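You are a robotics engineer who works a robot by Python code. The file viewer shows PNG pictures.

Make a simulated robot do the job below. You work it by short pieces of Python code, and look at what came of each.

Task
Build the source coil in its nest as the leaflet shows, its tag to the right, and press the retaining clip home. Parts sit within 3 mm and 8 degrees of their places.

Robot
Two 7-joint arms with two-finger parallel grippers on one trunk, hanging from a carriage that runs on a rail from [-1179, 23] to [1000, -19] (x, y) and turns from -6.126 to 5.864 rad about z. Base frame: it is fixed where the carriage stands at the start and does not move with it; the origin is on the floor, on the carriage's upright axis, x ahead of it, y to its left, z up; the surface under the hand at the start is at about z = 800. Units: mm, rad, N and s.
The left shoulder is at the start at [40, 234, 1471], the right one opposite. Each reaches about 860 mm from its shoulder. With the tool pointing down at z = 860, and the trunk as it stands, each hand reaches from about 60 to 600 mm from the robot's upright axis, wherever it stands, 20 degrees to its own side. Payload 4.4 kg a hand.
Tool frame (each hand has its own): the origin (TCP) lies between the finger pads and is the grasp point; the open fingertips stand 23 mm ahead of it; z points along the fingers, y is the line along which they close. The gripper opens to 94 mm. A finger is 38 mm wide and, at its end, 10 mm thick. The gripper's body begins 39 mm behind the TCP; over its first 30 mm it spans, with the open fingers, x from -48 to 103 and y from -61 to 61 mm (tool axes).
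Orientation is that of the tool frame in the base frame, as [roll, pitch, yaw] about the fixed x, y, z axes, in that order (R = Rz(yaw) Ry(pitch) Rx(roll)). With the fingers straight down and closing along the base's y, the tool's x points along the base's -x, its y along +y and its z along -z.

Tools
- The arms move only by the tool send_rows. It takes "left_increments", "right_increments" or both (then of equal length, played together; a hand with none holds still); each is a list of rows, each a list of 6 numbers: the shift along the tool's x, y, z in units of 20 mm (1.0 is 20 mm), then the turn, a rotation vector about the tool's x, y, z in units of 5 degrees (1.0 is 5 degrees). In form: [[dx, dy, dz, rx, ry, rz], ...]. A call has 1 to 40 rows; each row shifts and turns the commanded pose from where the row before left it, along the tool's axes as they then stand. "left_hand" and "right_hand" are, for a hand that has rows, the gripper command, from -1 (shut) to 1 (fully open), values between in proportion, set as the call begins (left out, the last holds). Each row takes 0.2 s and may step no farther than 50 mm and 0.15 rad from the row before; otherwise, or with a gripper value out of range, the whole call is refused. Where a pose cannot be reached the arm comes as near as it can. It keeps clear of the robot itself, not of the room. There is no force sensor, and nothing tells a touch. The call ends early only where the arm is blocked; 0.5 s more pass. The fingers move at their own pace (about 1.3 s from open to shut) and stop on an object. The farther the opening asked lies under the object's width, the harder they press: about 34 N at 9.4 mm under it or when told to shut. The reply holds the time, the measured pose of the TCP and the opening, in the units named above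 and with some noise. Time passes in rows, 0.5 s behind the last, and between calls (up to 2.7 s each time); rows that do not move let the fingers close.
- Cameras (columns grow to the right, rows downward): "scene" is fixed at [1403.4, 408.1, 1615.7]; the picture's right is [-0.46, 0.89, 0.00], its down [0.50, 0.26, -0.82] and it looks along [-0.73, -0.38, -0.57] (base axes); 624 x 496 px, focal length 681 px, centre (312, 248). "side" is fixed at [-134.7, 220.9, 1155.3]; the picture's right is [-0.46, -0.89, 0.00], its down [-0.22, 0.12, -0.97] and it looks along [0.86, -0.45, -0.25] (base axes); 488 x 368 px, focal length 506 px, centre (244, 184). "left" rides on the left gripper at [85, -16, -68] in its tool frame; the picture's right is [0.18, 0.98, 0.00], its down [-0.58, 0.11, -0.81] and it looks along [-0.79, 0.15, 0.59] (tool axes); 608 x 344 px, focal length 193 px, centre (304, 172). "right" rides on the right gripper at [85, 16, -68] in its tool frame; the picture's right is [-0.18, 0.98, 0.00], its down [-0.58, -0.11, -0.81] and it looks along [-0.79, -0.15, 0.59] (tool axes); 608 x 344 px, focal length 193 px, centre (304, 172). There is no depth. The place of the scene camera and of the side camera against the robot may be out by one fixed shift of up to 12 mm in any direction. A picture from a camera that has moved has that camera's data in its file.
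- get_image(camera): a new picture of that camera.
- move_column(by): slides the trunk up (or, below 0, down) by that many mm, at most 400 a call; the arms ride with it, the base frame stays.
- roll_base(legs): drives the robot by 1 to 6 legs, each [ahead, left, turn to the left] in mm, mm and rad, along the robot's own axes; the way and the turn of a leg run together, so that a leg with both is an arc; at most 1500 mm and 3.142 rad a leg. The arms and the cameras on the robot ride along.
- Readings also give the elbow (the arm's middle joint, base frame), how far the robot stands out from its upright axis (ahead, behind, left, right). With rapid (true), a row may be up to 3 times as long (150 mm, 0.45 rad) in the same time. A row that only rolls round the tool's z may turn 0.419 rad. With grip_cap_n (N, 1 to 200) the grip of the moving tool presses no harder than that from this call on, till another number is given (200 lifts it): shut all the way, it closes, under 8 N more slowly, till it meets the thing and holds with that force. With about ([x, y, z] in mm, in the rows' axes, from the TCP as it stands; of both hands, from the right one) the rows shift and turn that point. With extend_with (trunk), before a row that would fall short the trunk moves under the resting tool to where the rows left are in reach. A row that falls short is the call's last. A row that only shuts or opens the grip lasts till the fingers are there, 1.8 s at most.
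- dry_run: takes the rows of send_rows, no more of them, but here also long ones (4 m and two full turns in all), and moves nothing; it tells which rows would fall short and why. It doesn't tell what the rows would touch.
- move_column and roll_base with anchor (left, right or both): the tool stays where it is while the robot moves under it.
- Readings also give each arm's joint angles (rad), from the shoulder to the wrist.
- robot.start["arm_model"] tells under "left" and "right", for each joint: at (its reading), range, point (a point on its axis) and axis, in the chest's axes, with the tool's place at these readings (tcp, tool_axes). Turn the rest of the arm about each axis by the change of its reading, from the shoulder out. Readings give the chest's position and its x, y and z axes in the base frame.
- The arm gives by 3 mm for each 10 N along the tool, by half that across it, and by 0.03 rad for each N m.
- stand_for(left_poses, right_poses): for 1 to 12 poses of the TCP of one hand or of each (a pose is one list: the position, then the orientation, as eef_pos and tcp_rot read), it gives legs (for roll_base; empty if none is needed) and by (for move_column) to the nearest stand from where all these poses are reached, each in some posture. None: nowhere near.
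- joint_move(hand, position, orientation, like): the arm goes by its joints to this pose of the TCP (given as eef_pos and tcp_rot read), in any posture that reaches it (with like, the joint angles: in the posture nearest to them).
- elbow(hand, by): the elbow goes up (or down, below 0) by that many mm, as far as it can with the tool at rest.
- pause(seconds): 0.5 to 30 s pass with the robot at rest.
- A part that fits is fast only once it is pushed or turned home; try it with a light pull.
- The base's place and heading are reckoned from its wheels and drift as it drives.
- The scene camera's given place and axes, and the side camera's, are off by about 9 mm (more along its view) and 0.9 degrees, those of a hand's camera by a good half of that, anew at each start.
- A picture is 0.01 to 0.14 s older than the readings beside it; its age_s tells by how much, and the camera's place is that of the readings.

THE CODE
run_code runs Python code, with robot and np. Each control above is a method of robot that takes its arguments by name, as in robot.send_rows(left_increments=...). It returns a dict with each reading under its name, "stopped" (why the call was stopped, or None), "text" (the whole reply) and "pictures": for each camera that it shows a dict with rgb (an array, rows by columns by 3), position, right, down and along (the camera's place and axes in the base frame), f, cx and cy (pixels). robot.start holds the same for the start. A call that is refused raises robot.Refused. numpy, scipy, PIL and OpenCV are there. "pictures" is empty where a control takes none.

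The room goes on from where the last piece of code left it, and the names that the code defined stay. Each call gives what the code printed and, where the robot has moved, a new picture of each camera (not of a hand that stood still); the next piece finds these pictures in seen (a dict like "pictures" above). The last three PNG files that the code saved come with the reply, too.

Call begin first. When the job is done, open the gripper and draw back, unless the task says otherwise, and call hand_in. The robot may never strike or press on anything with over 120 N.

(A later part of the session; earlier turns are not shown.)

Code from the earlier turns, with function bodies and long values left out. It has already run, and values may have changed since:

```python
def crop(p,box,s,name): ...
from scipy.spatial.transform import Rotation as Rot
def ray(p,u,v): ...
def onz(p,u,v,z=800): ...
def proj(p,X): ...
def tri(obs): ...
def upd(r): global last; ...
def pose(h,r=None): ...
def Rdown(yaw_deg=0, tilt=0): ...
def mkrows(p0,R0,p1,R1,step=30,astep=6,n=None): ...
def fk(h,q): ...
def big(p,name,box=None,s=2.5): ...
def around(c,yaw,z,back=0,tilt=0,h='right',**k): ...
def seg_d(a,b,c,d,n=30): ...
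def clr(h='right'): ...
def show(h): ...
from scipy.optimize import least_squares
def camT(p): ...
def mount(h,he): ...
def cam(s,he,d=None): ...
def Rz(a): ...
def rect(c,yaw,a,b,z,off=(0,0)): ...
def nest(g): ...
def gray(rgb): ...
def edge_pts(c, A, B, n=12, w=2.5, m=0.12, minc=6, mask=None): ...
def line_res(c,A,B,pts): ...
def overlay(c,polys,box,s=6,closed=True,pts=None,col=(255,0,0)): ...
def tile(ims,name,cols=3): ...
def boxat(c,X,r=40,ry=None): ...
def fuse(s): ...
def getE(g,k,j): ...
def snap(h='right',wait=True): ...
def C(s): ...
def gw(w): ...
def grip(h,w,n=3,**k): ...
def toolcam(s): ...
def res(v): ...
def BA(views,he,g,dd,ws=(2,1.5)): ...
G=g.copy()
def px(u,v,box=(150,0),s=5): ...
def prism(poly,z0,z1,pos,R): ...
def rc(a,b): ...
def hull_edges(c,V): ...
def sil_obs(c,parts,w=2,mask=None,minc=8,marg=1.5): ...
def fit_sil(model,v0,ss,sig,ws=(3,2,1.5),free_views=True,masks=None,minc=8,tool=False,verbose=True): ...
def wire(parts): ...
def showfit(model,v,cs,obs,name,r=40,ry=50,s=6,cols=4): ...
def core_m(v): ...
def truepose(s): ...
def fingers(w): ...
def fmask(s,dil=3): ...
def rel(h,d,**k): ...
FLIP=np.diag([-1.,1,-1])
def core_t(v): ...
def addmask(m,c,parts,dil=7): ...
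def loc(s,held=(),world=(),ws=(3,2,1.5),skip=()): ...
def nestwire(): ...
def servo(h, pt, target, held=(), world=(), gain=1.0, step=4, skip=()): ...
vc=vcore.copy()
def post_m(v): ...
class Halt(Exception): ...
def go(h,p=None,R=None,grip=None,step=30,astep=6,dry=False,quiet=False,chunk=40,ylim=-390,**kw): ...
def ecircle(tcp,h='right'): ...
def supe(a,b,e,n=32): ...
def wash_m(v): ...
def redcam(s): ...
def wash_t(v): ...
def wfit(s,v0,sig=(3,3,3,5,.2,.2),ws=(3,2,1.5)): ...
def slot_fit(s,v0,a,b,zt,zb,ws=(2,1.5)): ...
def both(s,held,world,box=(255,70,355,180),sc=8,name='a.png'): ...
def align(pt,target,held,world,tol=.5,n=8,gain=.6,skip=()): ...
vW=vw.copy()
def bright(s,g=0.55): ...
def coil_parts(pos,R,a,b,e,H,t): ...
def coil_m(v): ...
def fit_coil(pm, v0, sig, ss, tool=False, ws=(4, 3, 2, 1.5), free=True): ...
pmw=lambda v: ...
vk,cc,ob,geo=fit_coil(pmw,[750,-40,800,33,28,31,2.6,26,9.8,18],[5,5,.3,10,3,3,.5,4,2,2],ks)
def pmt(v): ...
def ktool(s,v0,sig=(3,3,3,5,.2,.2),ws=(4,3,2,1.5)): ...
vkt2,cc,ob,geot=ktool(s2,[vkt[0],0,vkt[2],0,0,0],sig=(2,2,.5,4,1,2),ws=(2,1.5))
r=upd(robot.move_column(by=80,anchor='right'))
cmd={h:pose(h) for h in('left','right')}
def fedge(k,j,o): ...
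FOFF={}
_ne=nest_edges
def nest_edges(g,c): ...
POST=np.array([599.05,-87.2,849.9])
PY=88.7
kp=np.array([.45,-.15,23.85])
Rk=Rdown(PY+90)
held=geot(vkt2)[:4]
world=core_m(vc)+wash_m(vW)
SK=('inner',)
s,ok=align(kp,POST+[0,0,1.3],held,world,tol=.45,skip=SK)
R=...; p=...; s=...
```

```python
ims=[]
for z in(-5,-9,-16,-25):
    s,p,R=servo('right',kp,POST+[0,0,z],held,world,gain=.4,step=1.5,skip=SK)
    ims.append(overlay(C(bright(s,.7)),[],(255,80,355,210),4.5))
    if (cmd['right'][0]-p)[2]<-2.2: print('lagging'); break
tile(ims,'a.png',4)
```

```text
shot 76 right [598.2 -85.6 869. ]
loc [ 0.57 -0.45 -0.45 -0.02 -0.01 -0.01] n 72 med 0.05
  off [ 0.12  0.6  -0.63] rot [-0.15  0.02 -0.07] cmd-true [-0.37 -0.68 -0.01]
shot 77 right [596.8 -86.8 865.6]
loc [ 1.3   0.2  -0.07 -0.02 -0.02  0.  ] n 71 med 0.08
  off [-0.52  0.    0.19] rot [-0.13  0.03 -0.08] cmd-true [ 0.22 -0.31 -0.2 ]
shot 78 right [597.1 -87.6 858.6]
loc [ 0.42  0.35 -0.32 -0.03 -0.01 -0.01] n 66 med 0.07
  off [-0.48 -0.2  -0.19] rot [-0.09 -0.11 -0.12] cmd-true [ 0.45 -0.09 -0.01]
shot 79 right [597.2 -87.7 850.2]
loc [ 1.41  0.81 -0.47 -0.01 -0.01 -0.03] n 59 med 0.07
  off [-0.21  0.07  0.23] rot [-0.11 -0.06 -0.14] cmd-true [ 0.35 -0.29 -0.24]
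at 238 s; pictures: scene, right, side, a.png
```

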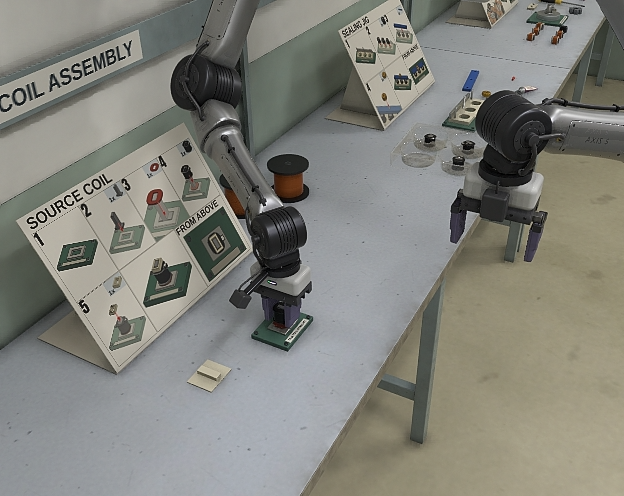

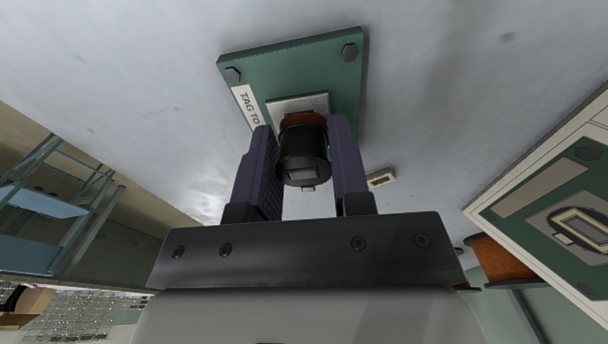

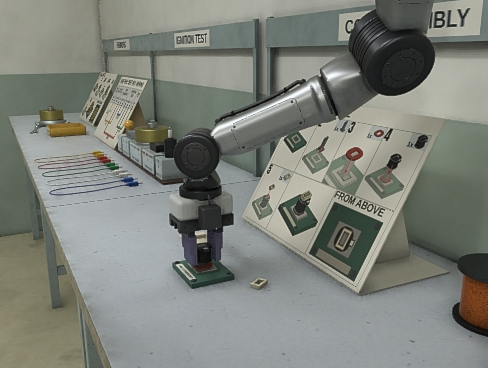

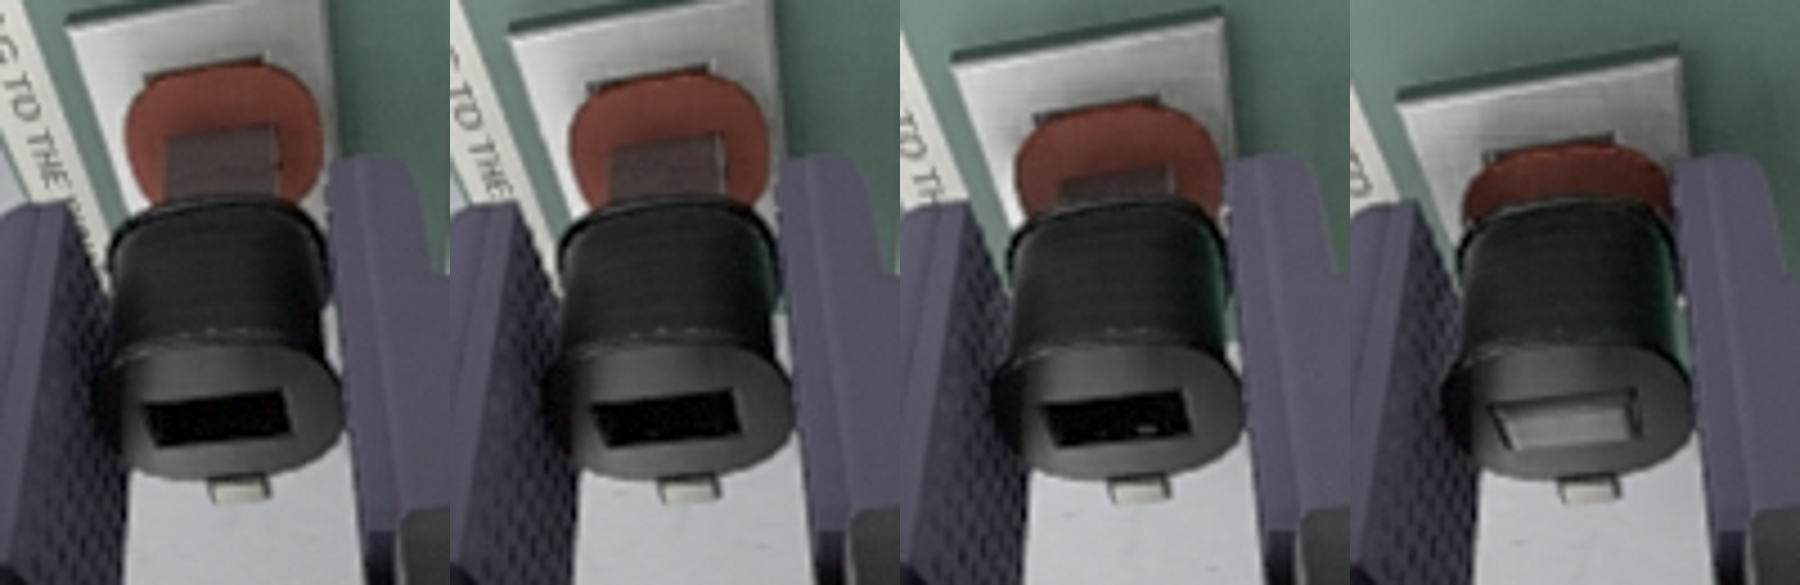

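```python
for z in(-31,-35.6):
    s,p,R=servo('right',kp,POST+[0.1,0.1,z],held,world,gain=.4,step=1.5,skip=SK)
s0=s
grip('right',37,n=4); grip('right',56,n=3)
rel('right',[0,0,-50],step=8)
vK=vk.copy(); vK[:4]=[POST[0],POST[1],814.85,PY+90]
def stack(): return core_m(vc)+wash_m(vW)+geo(vK)[:4]
s=snap(); loc(s,world=stack(),skip=SK); sA=s
go('right',R=Rdown(88.7),grip=1); s=snap(); loc(s,world=stack(),skip=SK); sB=s
tile([overlay(C(bright(q,.7)),wire(stack()),boxat(C(q),[599,-87,828],45,50),8) for q in(sA,sB)]+[overlay(C(bright(q,.7)),[],boxat(C(q),[599,-87,828],45,50),8) for q in(sA,sB)],'a.png',2)
```

```text
shot 80 right [598.9 -86.7 843.6]
loc [ 0.38 -0.25 -0.26 -0.01  0.01 -0.  ] n 54 med 0.07
  off [-0.08 -0.07  0.15] rot [-0.08  0.02 -0.13] cmd-true [ 0.21 -0.23 -0.39]
shot 81 right [598.2 -86.7 840.9]
loc [ 0.47 -0.32  0.03 -0.01 -0.01 -0.06] n 53 med 0.07
  off [ 0.26 -0.26  2.55] rot [-0.04 -0.09 -0.18] cmd-true [-0.05  0.   -2.93]
grip 37.8
grip 56.6
right pos [598.1 -88.  888.2] err [-0.77 -0.52  0.44] roterr [ 0.03 -0.12  0.04] grip 56.6 elbow [439.9, -342.9, 1170.8] q [0.471, 0.367, -1.297, 1.426, 0.579, -1.264, -2.049] t 246.2
   axis-to-leaflet 130
shot 82 right [598.  -87.8 887.9]
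loc [ 0.75 -0.18 -0.22 -0.07 -0.03 -0.04] n 102 med 0.06
right pos [597.6 -86.9 887.5] err [-1.27  0.58 -0.26] roterr [-0.12 -0.2   0.03] grip 93.8 elbow [363.5, -303.2, 1131.8] q [0.209, 0.227, -0.846, 1.415, 0.307, -1.395, -0.777] t 250.8
   axis-to-leaflet 134
shot 83 right [597.6 -86.8 887.5]
loc [ 0.78 -0.49 -0.52  0.01 -0.01  0.17] n 83 med 0.11
at 251 s; pictures: scene, right, side, a.png
```

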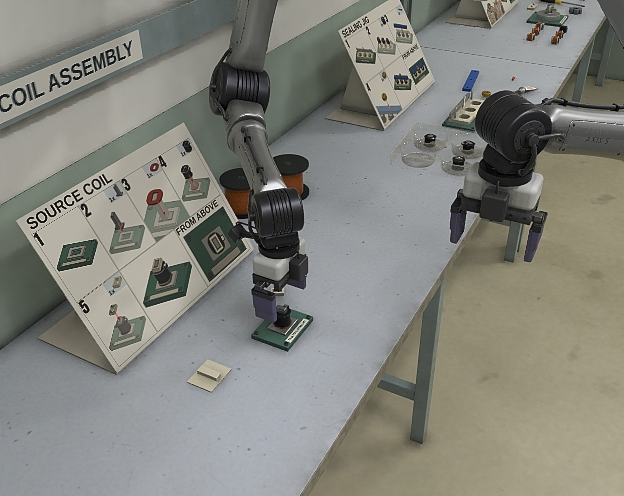

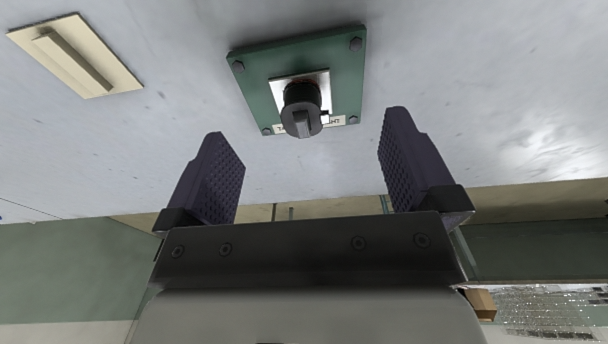

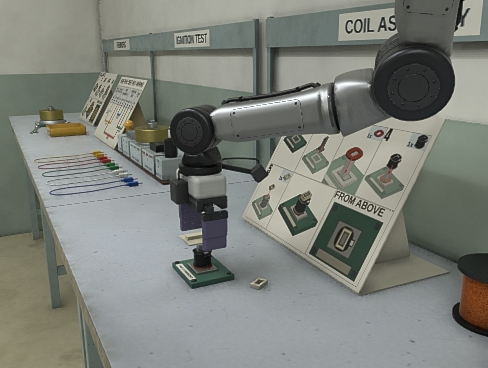

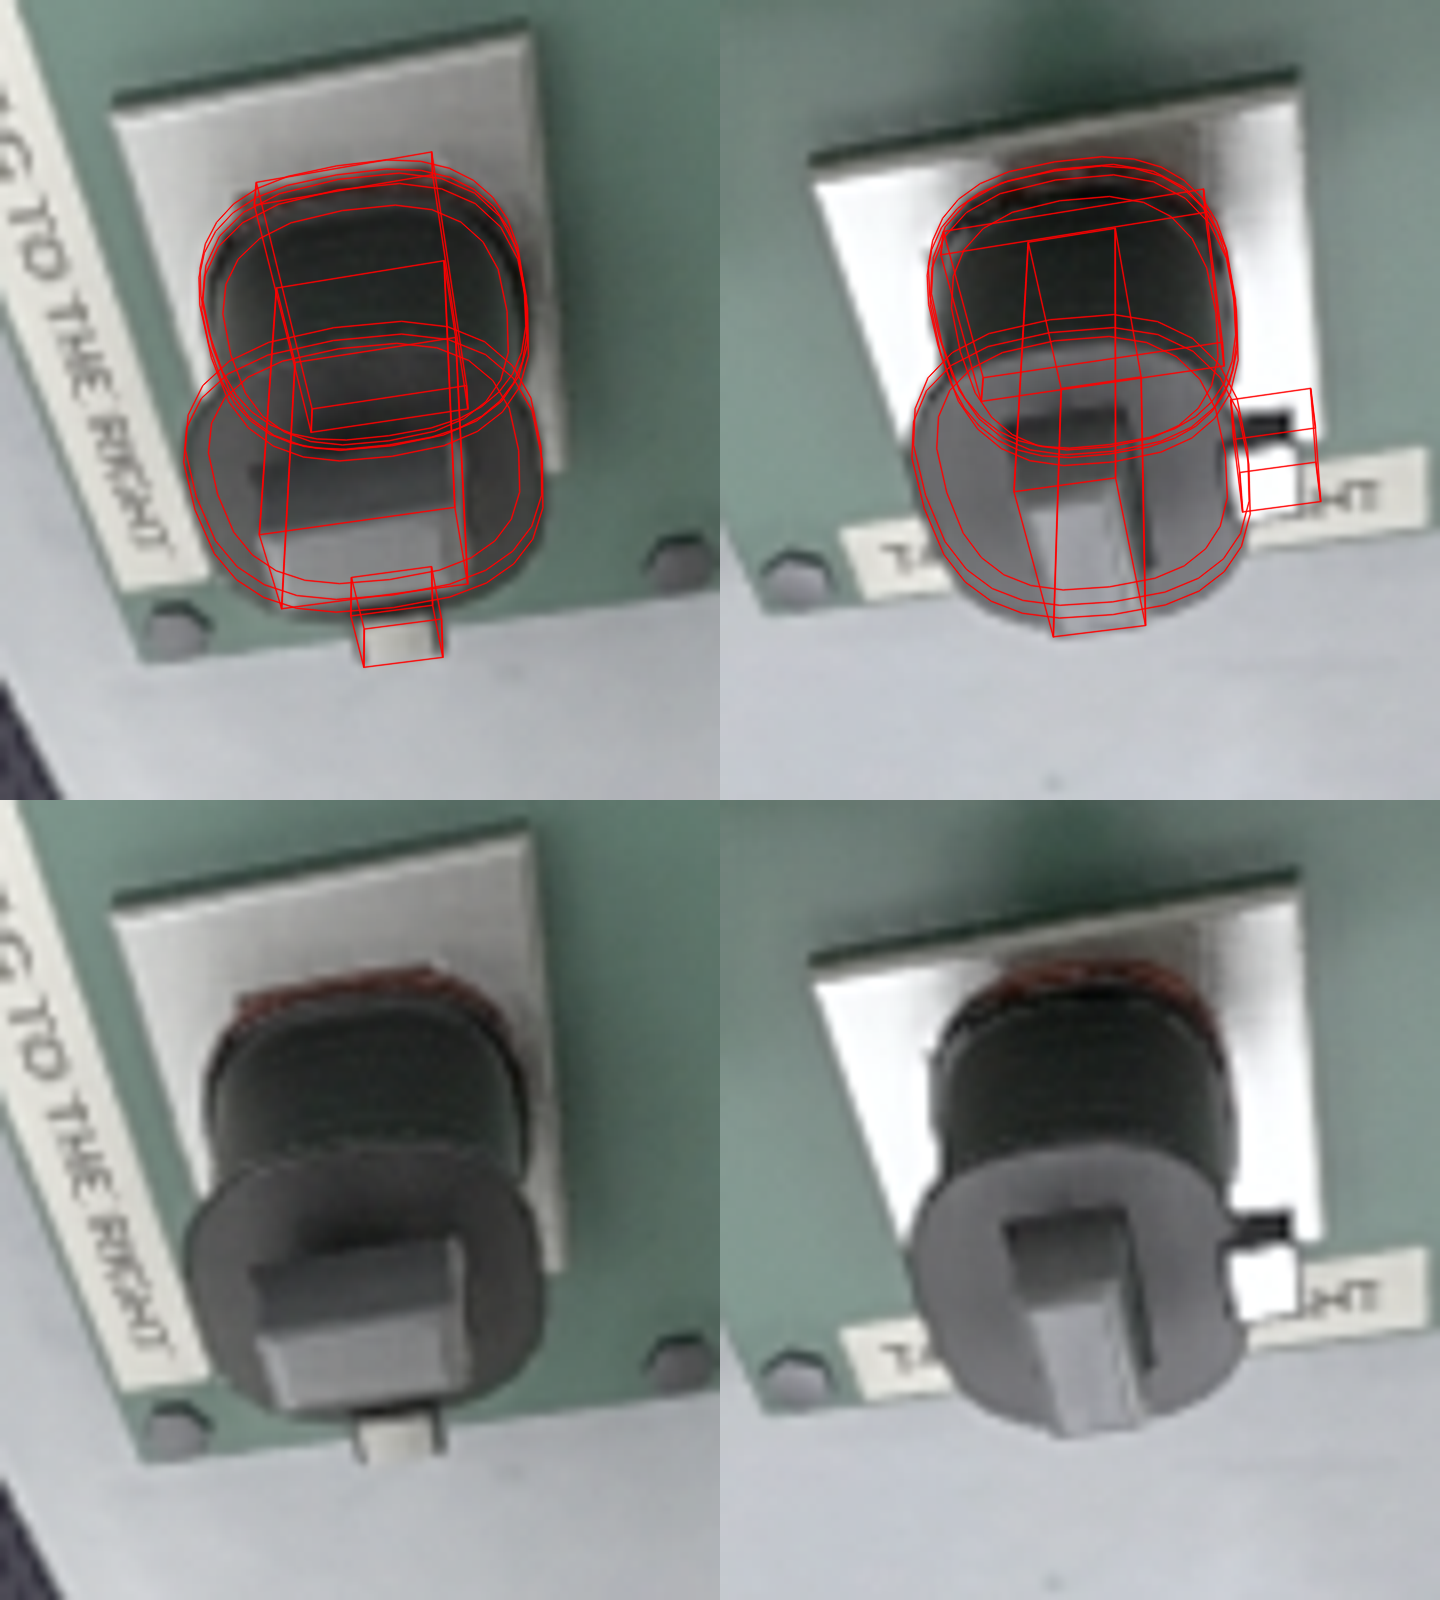

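```python
v,cc,ob,_=fit_coil(pmw,np.r_[vK[:2],816.5,vK[3:]],[2,2,3,5,.01,.01,.01,.01,.01,.01],[sA,sB],ws=(2.5,2,1.5),free=False)
vK[:4]=v[:4]
go('right',[560,-30,900],Rdown(20),step=20)
go('right',[520,-62,890],Rdown(-20,-20),step=20)
go('right',[520,-62,850],step=10)
s=snap(); loc(s,world=stack(),skip=SK); sC=s
b=boxat(C(s),[599,-87,828],45,45)
tile([overlay(C(bright(s,.7)),wire(stack()),b,10),overlay(C(bright(s,.7)),[],b,10)],'a.png',2)
```

```text
fit [599.23 -87.29 816.42 177.62  29.67  31.71   2.67  25.11   9.63  17.53] 
 sd [0.05 0.04 0.09 0.75 0.01 0.01 0.04 0.01 0.01 0.01] n 163 med 0.3675235220117104
right pos [558.4 -28.5 900.1] err [-1.6  1.5  0.1] roterr [ 0.2  -0.11  0.09] grip 93.8 elbow [288.6, -208.0, 1119.7] q [-0.017, -0.047, -0.564, 1.48, -0.047, -1.489, 0.218] t 254.7
   axis-to-leaflet 232
right pos [517.7 -62.7 891.1] err [-2.3 -0.7  1.1] roterr [-0.03  0.01  0.24] grip 93.8 elbow [182.9, -184.4, 1129.7] q [-0.302, -0.113, -0.442, 1.616, -0.499, -1.152, 0.864] t 256.6
   axis-to-leaflet 277
right pos [518.7 -62.1 849.5] err [-1.3 -0.1 -0.5] roterr [-0.06  0.09  0.11] grip 93.8 elbow [200.0, -179.8, 1129.0] q [-0.26, -0.12, -0.424, 1.452, -0.513, -1.04, 0.92] t 257.7
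   axis-to-leaflet 265
shot 84 right [518.8 -62.1 850. ]
loc [ 0.47  0.3  -0.75 -0.38  0.25 -0.01] n 81 med 0.16
at 258 s; pictures: scene, right, side, a.png
```

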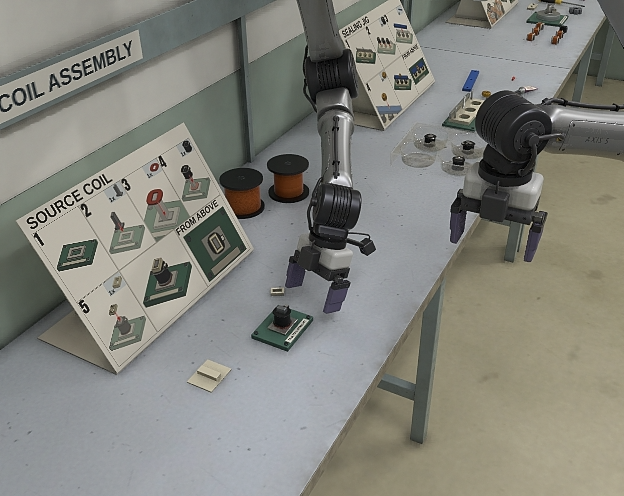

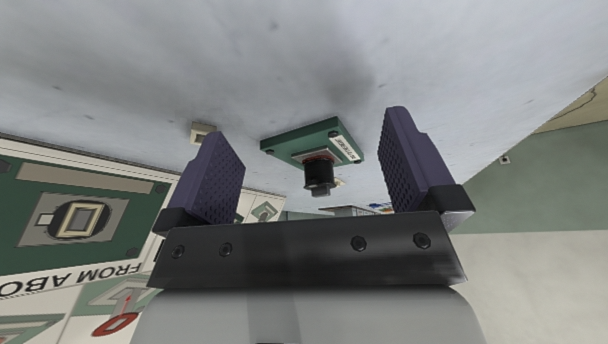

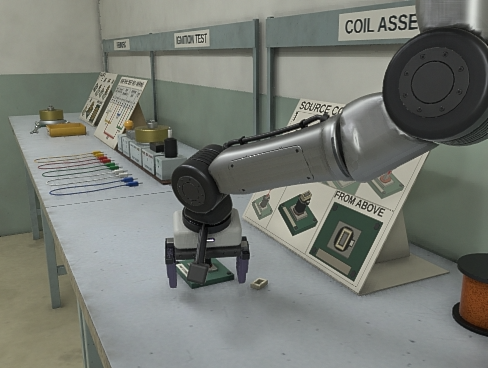

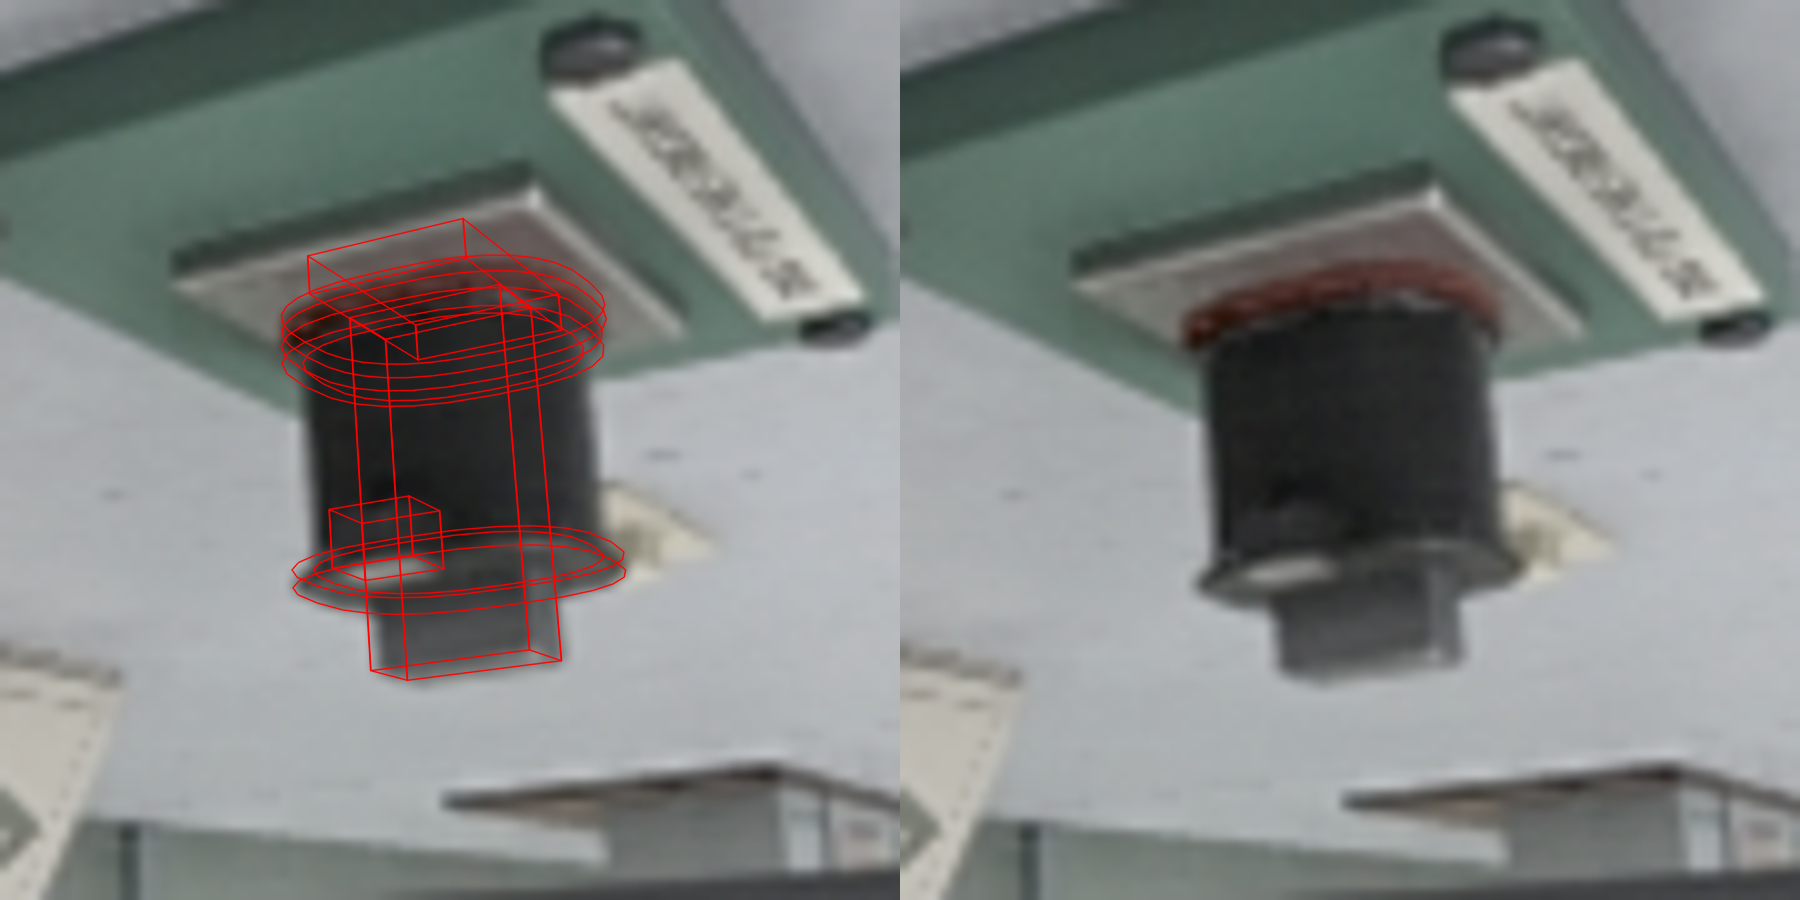

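```python
go('right',[515,-70,890],Rdown(-20,0),step=15)
r=upd(robot.move_column(by=35,anchor='right')); cmd={h:pose(h) for h in('left','right')}
L0=np.array([511,-146.]); ls=[]
for yaw in(-60,-15,30,75):
    around(L0,yaw,872,-10,step=15); ls.append(snap())
bx=[boxat(C(s),[511,-146,805],26,26) for s in ls]
tile([overlay(C(s),[],b,14) for s,b in zip(ls,bx)],'a.png',2); print(bx)
```

```text
right pos [514.9 -69.4 890.2] err [-0.1  0.6  0.2] roterr [ 0.24 -0.27  0.14] grip 93.8 elbow [216.2, -179.3, 1123.1] q [-0.223, -0.131, -0.335, 1.607, -0.192, -1.435, 0.674] t 259.6
   axis-to-leaflet 259
right pos [ 516.3 -154.8  873.5] err [ 0.3  -0.14  1.5 ] roterr [-0.07  0.   -0.14] grip 93.8 elbow [214.7, -169.3, 1162.8] q [-0.227, -0.187, -0.014, 1.497, -0.195, -1.274, 1.077] t 262.6
   axis-to-leaflet 219
shot 85 right [ 516.4 -154.5  873.6]
right pos [ 521.9 -148.2  873.4] err [1.24 0.39 1.4 ] roterr [-0.17  0.16 -0.05] grip 93.8 elbow [229.8, -236.9, 1154.8] q [-0.182, 0.009, -0.276, 1.471, -0.044, -1.297, 0.545] t 265.1
   axis-to-leaflet 202
shot 86 right [ 521.9 -148.5  873.4]
right pos [ 520.5 -139.7  874.2] err [0.84 1.3  2.2 ] roterr [-0.09  0.08 -0.  ] grip 93.8 elbow [253.5, -290.2, 1155.9] q [-0.105, 0.176, -0.534, 1.471, 0.099, -1.293, 0.0] t 267.7
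   axis-to-leaflet 178
shot 87 right [ 520.5 -139.8  873.7]
right pos [ 514.4 -136.7  873.7] err [ 0.81 -0.36  1.7 ] roterr [-0.06 -0.02 -0.25] grip 93.8 elbow [290.7, -336.4, 1164.4] q [0.002, 0.319, -0.798, 1.48, 0.232, -1.26, -0.557] t 270.3
   axis-to-leaflet 148
shot 88 right [ 514.9 -135.9  873.4]
[(np.int64(274), np.int64(63), np.int64(326), np.int64(115)), (np.int64(275), np.int64(62), np.int64(327), np.int64(114)), (np.int64(274), np.int64(62), np.int64(326), np.int64(114)), (np.int64(276), np.int64(63), np.int64(328), np.int64(115))]
at 271 s; pictures: scene, right, left, side, a.png
```

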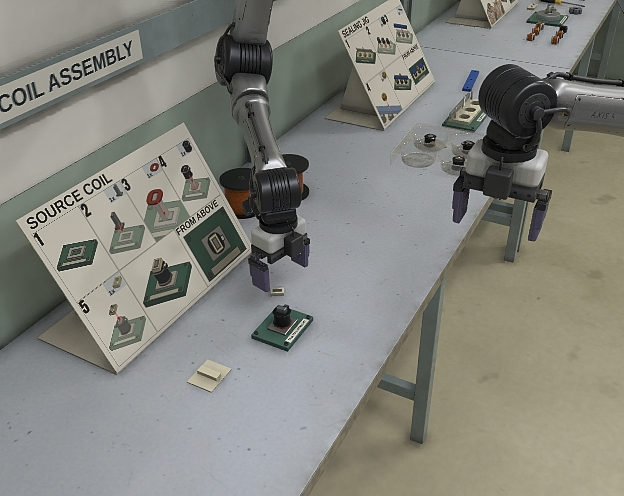

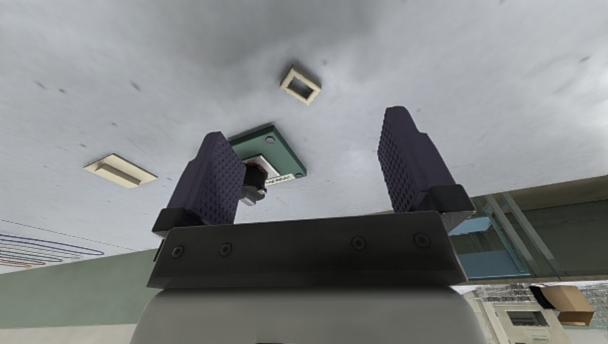

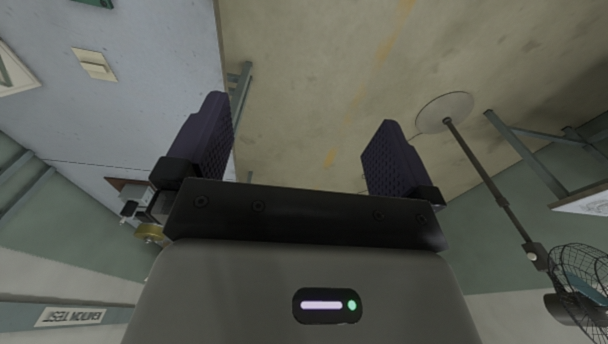

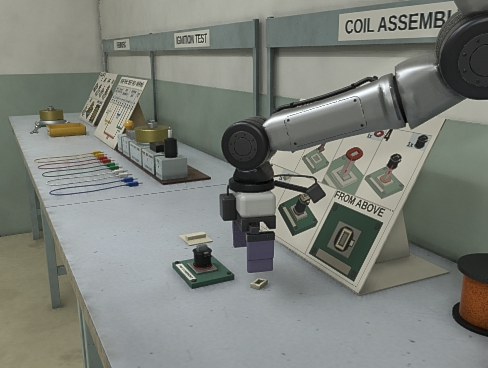

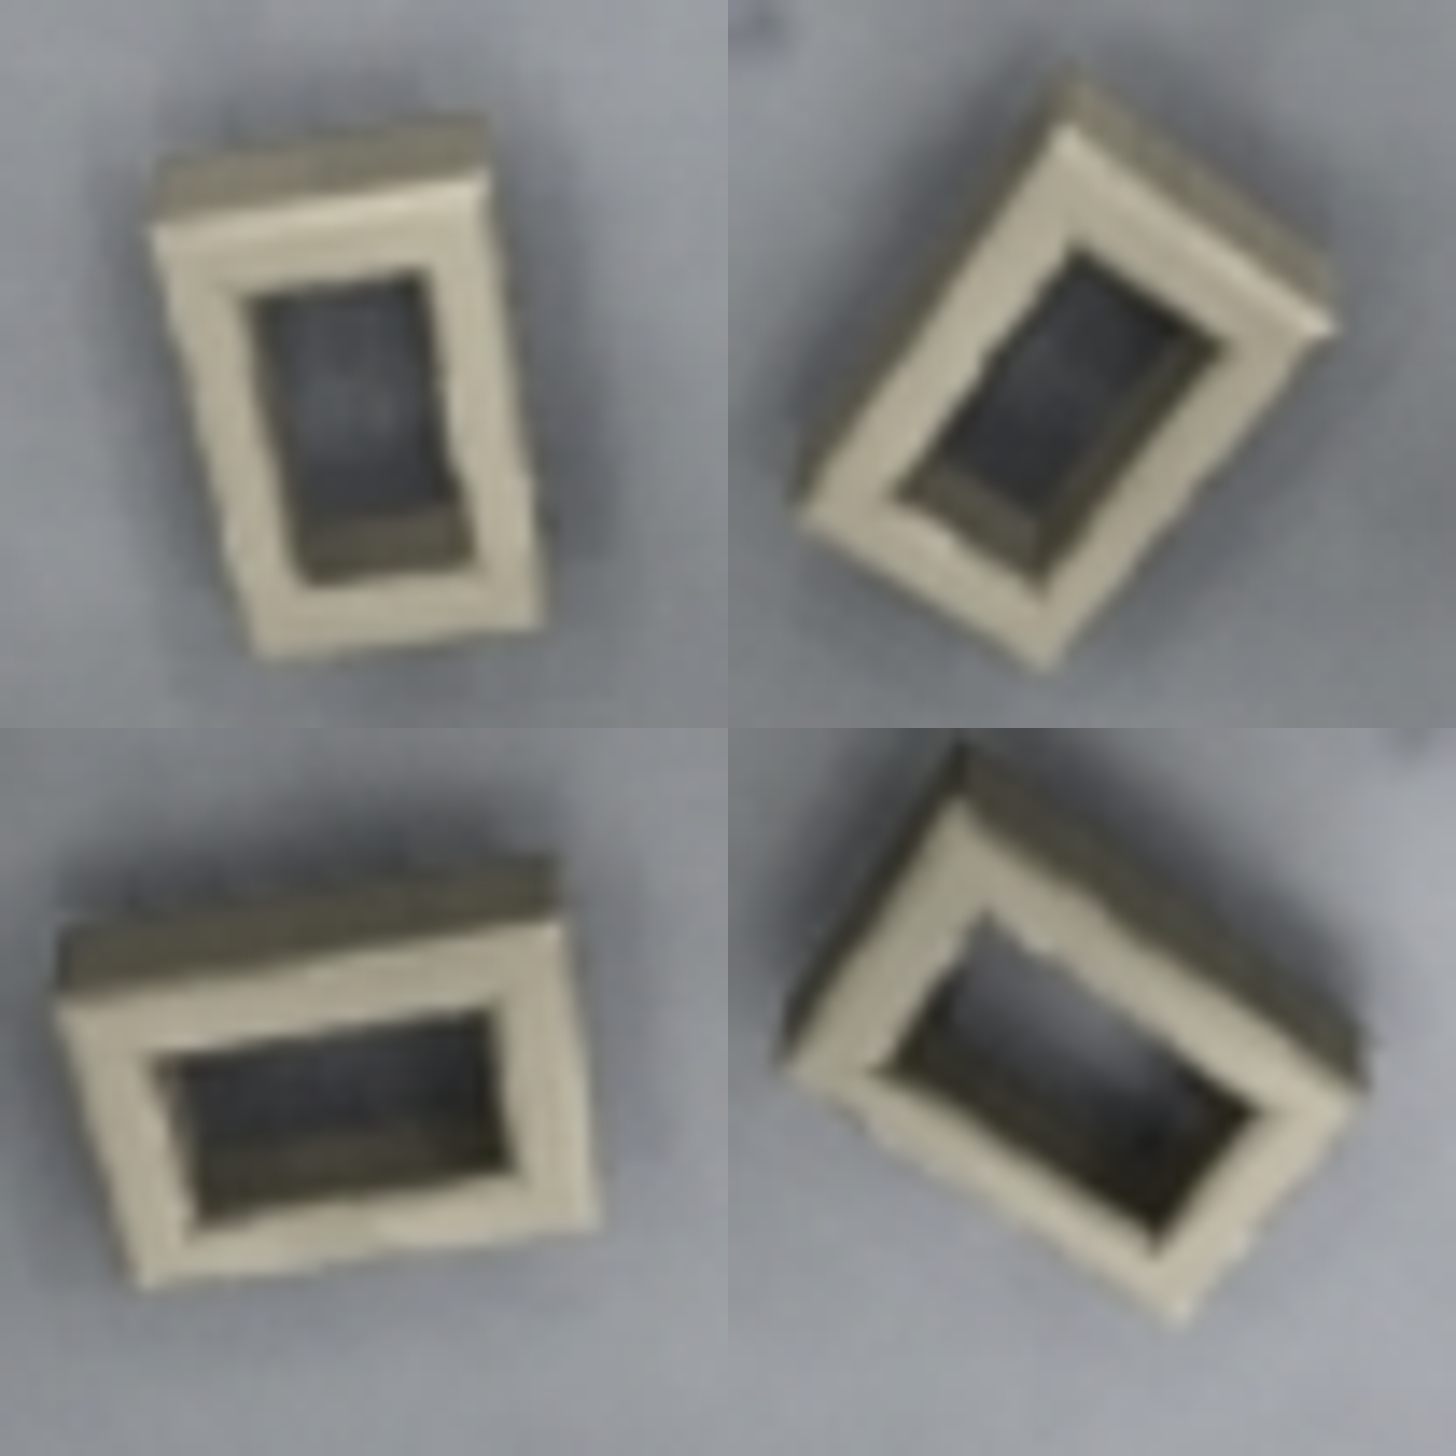

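```python
def fit_clip(pm,v0,sig,ss,tool=False,ws=(3,2,1.5),free=True,outer=True):
    v=np.array(v0,float);v0=v.copy();sig=np.array(sig,float);nv=len(v);dd=np.zeros((len(ss),3))
    c0=[toolcam(s) if tool else C(s) for s in ss]; cams=lambda d:[dict(c,position=c['position']+q) for c,q in zip(c0,d)]
    def geo(v):
        pos,R,a,b,H,sa,sb=pm(v); return [prism(rc(a,b),0,H,pos,R),prism(rc(sa,sb),H,H,pos,R)]
    mk=[fmask(s) for s in ss]
    for w in ws:
        g_=geo(v);obs=[]
        for c,m in zip(cams(dd),mk):
            o=sil_obs(c,g_[:1],w,m,8) if outer else []
            o+=[(1,i,(i+1)%4,edge_pts(c,g_[1][i],g_[1][(i+1)%4],n=7,w=w,mask=m,m=.2)) for i in range(4)]
            obs.append([q for q in o if len(q[3])])
        def res(x):
            g_=geo(x[:nv]);d=x[nv:].reshape(-1,3)
            r=[line_res(c,g_[k][i],g_[k][j],pts)/.3 for c,ob in zip(cams(d),obs) for k,i,j,pts in ob]
            return np.concatenate(r+[(x[:nv]-v0)/sig,d.ravel()/(.5 if free else .01)])
        f=least_squares(res,np.r_[v,dd.ravel()],loss='soft_l1',max_nfev=30); v=f.x[:nv];dd=f.x[nv:].reshape(-1,3)
    ne=sum(len(o[3]) for ob in obs for o in ob)
    print('fit',v,'\n sd',np.sqrt(np.diag(np.linalg.inv(f.jac.T@f.jac)))[:nv],'n',ne,'med',np.median(np.abs(f.fun[:ne]))*.3)
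    return v,cams(dd),obs,geo
vl,cc,ob,geol=fit_clip(pmw,[510,-147,800,120,25,17,8,18,9.8],[5,5,.3,10,3,3,3,2,2],ls)
showfit(geol,vl,cc,ob,'a.png',28,28,12,2)
```

```text
fit [ 511.12 -148.59  800.06  119.08   25.16   16.36    7.53   17.45    9.6 ] 
 sd [0.32 0.29 0.28 0.19 0.11 0.09 0.15 0.09 0.08] n 293 med 0.15449514150898996
at 271 s; pictures: a.png
```

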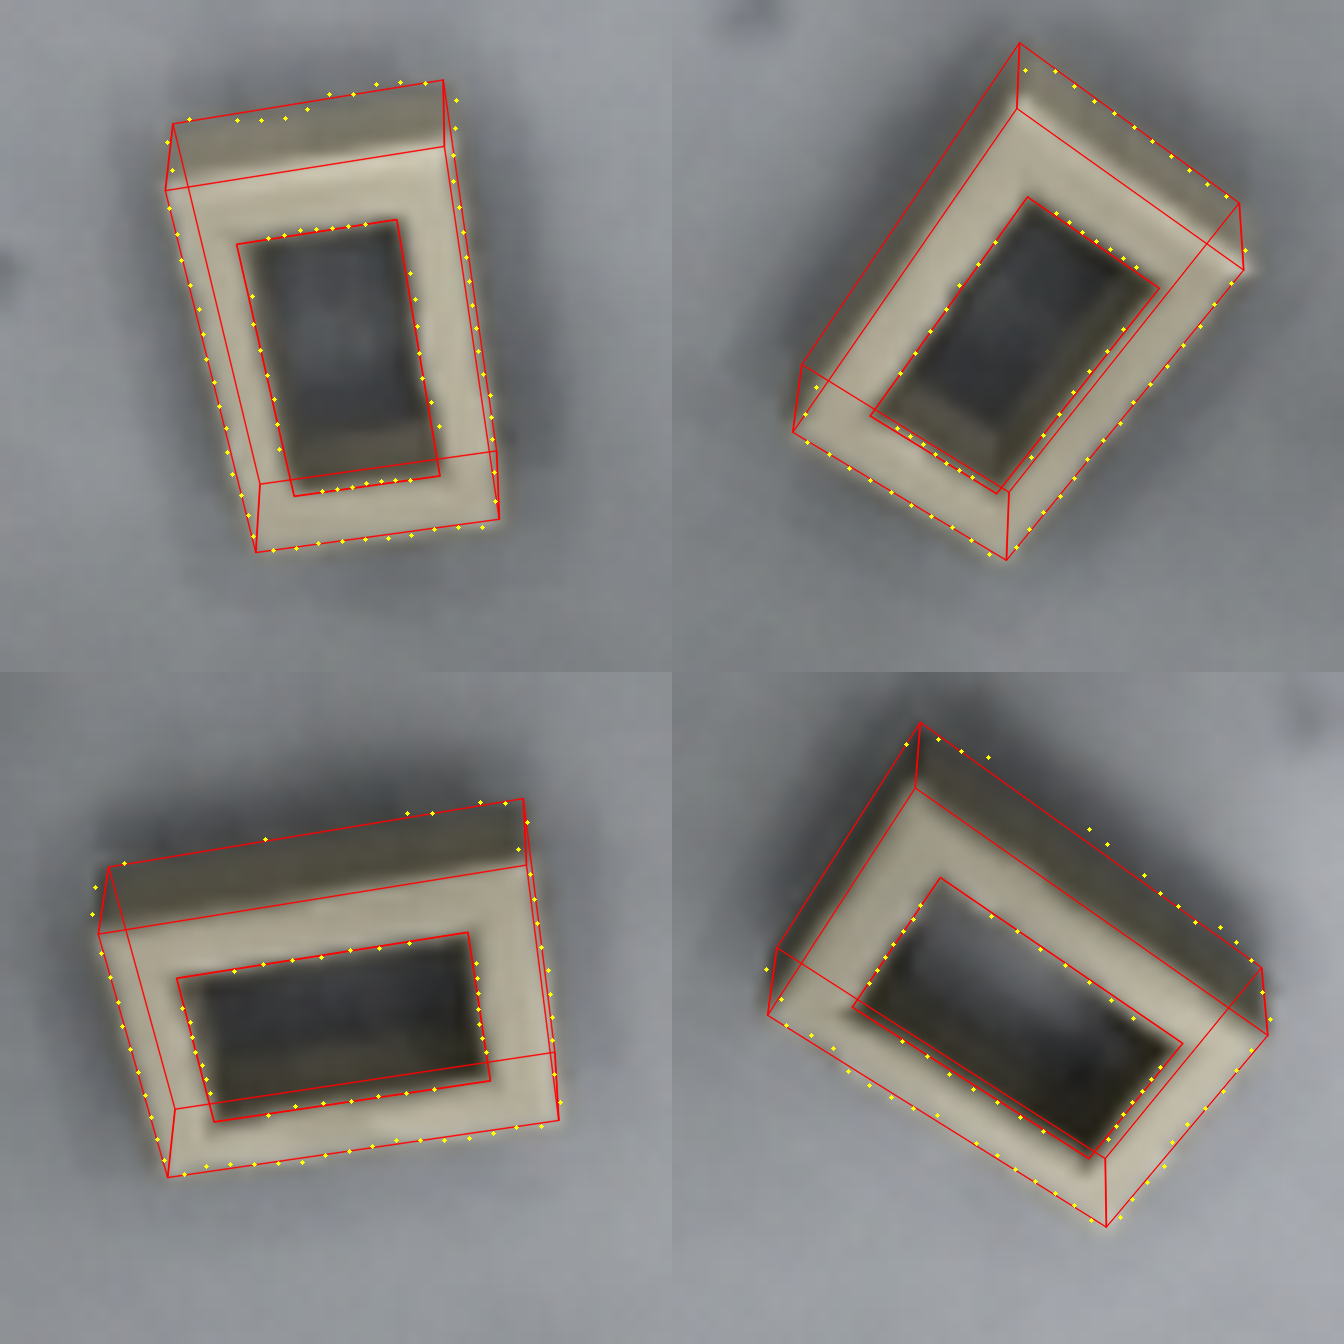

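```python
def plt_(v): return (v[:3],Rot.from_euler('xyz',[v[4],v[5],v[3]+90],degrees=True).as_matrix()@FLIP,*vl[4:])
def ltool(s,v0,sig=(3,3,3,5,.2,.2),ws=(3,2,1.5),outer=True): return fit_clip(plt_,v0,sig,[s],tool=True,ws=ws,free=False,outer=outer)
go('right',[511.1,-148.6,855],Rdown(29.1),grip=gw(44)); s=snap()
t0=s['R'].T@(vl[:3]-s['tcp']); vlt,cc,ob,geolt=ltool(s,np.r_[t0,0,0,0])
assert np.linalg.norm(vlt[:2])<4
rel('right',[vlt[0],vlt[1],vlt[2]-30],step=8); s=snap()
vlt,cc,ob,geolt=ltool(s,[0,0,30,0,0,0])
rel('right',[vlt[0]*.6,vlt[1]*.6,vlt[2]-25.5],step=2); s=snap()
vlt,cc,ob,geolt=ltool(s,[0,0,25.5,0,0,0])
showfit(geolt,vlt,cc,ob,'a.png',60,50,8)
```

```text
right pos [ 511.  -147.4  855.5] err [-0.1  1.2  0.5] roterr [-0.03  0.12 -0.19] grip 46.0 elbow [252.8, -290.5, 1152.9] q [-0.112, 0.182, -0.529, 1.421, 0.105, -1.234, 0.009] t 273.8
   axis-to-leaflet 172
shot 89 right [ 510.8 -147.4  855.4]
fit [ 0.39  0.37 56.37 -0.66  0.05  0.04] 
 sd [0.33 0.08 0.44 0.47 0.2  0.2 ] n 71 med 0.17419976904360576
right pos [ 509.9 -148.1  830.4] err [-0.68  0.37  1.77] roterr [-0.03  0.12 -0.19] grip 48.7 elbow [259.1, -284.7, 1155.3] q [-0.089, 0.161, -0.534, 1.306, 0.101, -1.15, 0.0] t 276.0
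   axis-to-leaflet 169
shot 90 right [ 509.9 -148.1  830.4]
fit [-1.79  0.13 32.11 -0.32 -0.09  0.05] 
 sd [0.38 0.09 0.37 0.61 0.23 0.2 ] n 70 med 0.36348285833566607
right pos [ 511.5 -146.5  823.2] err [0.02 1.38 1.18] roterr [-0.03  0.12 -0.19] grip 43.6 elbow [263.1, -278.9, 1154.7] q [-0.077, 0.15, -0.536, 1.267, 0.099, -1.129, -0.002] t 277.7
   axis-to-leaflet 169
shot 91 right [ 511.7 -146.4  823.2]
fit [ 0.05 -0.99 25.43 -0.98 -0.05  0.05] 
 sd [0.28 0.08 0.27 0.46 0.2  0.2 ] n 86 med 0.25231483625998685
at 278 s; pictures: scene, right, side, a.png
```

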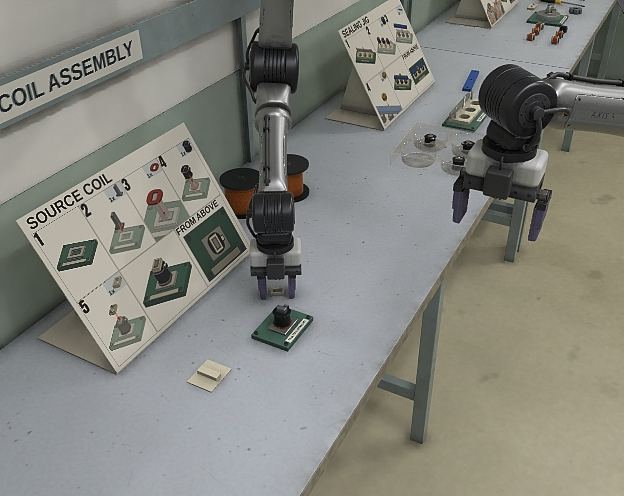

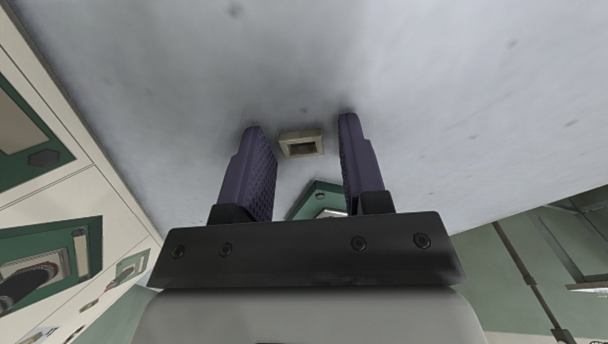

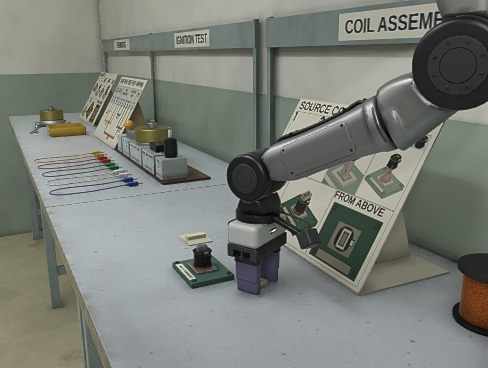

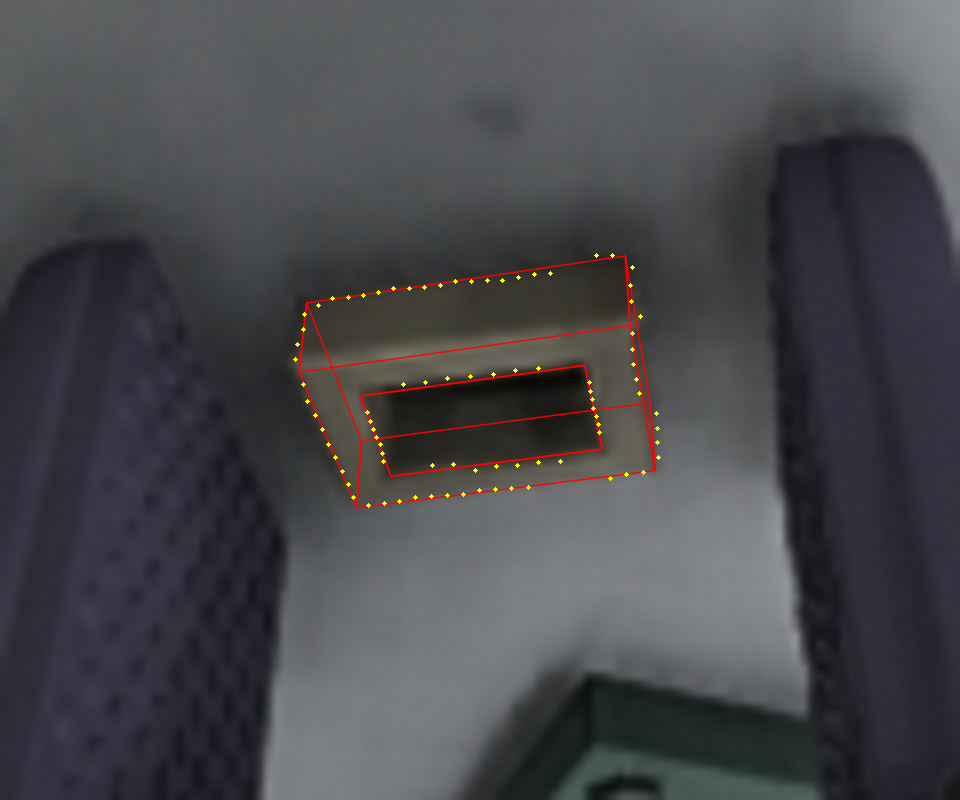

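```python
rel('right',[0,-.8,1.2],step=1); sa=snap(); v1,cc,ob,geolt=ltool(sa,[1,0,23.2,0,0,0],sig=(3,3,.01,5,.2,.2))
rel('right',[0,0,1.2],step=1); sb=snap(); v2,cc,ob,geolt=ltool(sb,[1,0,23.2,0,0,0],sig=(3,3,.01,5,.2,.2))
tile([overlay(toolcam(bright(q,.7)),wire(geolt(v)),(260,110,345,175),10) for q,v in((sa,v1),(sb,v2))],'a.png',2)
```

```text
right pos [ 511.8 -147.6  824. ] err [-0.07  0.98  3.18] roterr [-0.03  0.12 -0.19] grip 43.6 elbow [266.4, -276.9, 1154.1] q [-0.075, 0.15, -0.536, 1.262, 0.101, -1.124, -0.002] t 278.8
   axis-to-leaflet 169
shot 92 right [ 511.9 -147.7  824. ]
fit [ 1.26  0.32 23.2  -1.45  0.04  0.05] 
 sd [0.07 0.06 0.01 0.47 0.2  0.2 ] n 83 med 0.3357471221763602
right pos [ 511.9 -147.8  823.9] err [0.03 0.78 4.28] roterr [ 0.03  0.02 -0.19] grip 43.6 elbow [266.4, -276.9, 1154.1] q [-0.075, 0.152, -0.534, 1.262, 0.101, -1.122, -0.003] t 280.0
   axis-to-leaflet 168
shot 93 right [ 511.8 -147.7  823.9]
fit [ 1.17  0.31 23.2  -1.36  0.07  0.05] 
 sd [0.07 0.05 0.01 0.46 0.21 0.2 ] n 84 med 0.3455841867333261
at 281 s; pictures: scene, side, a.png
```

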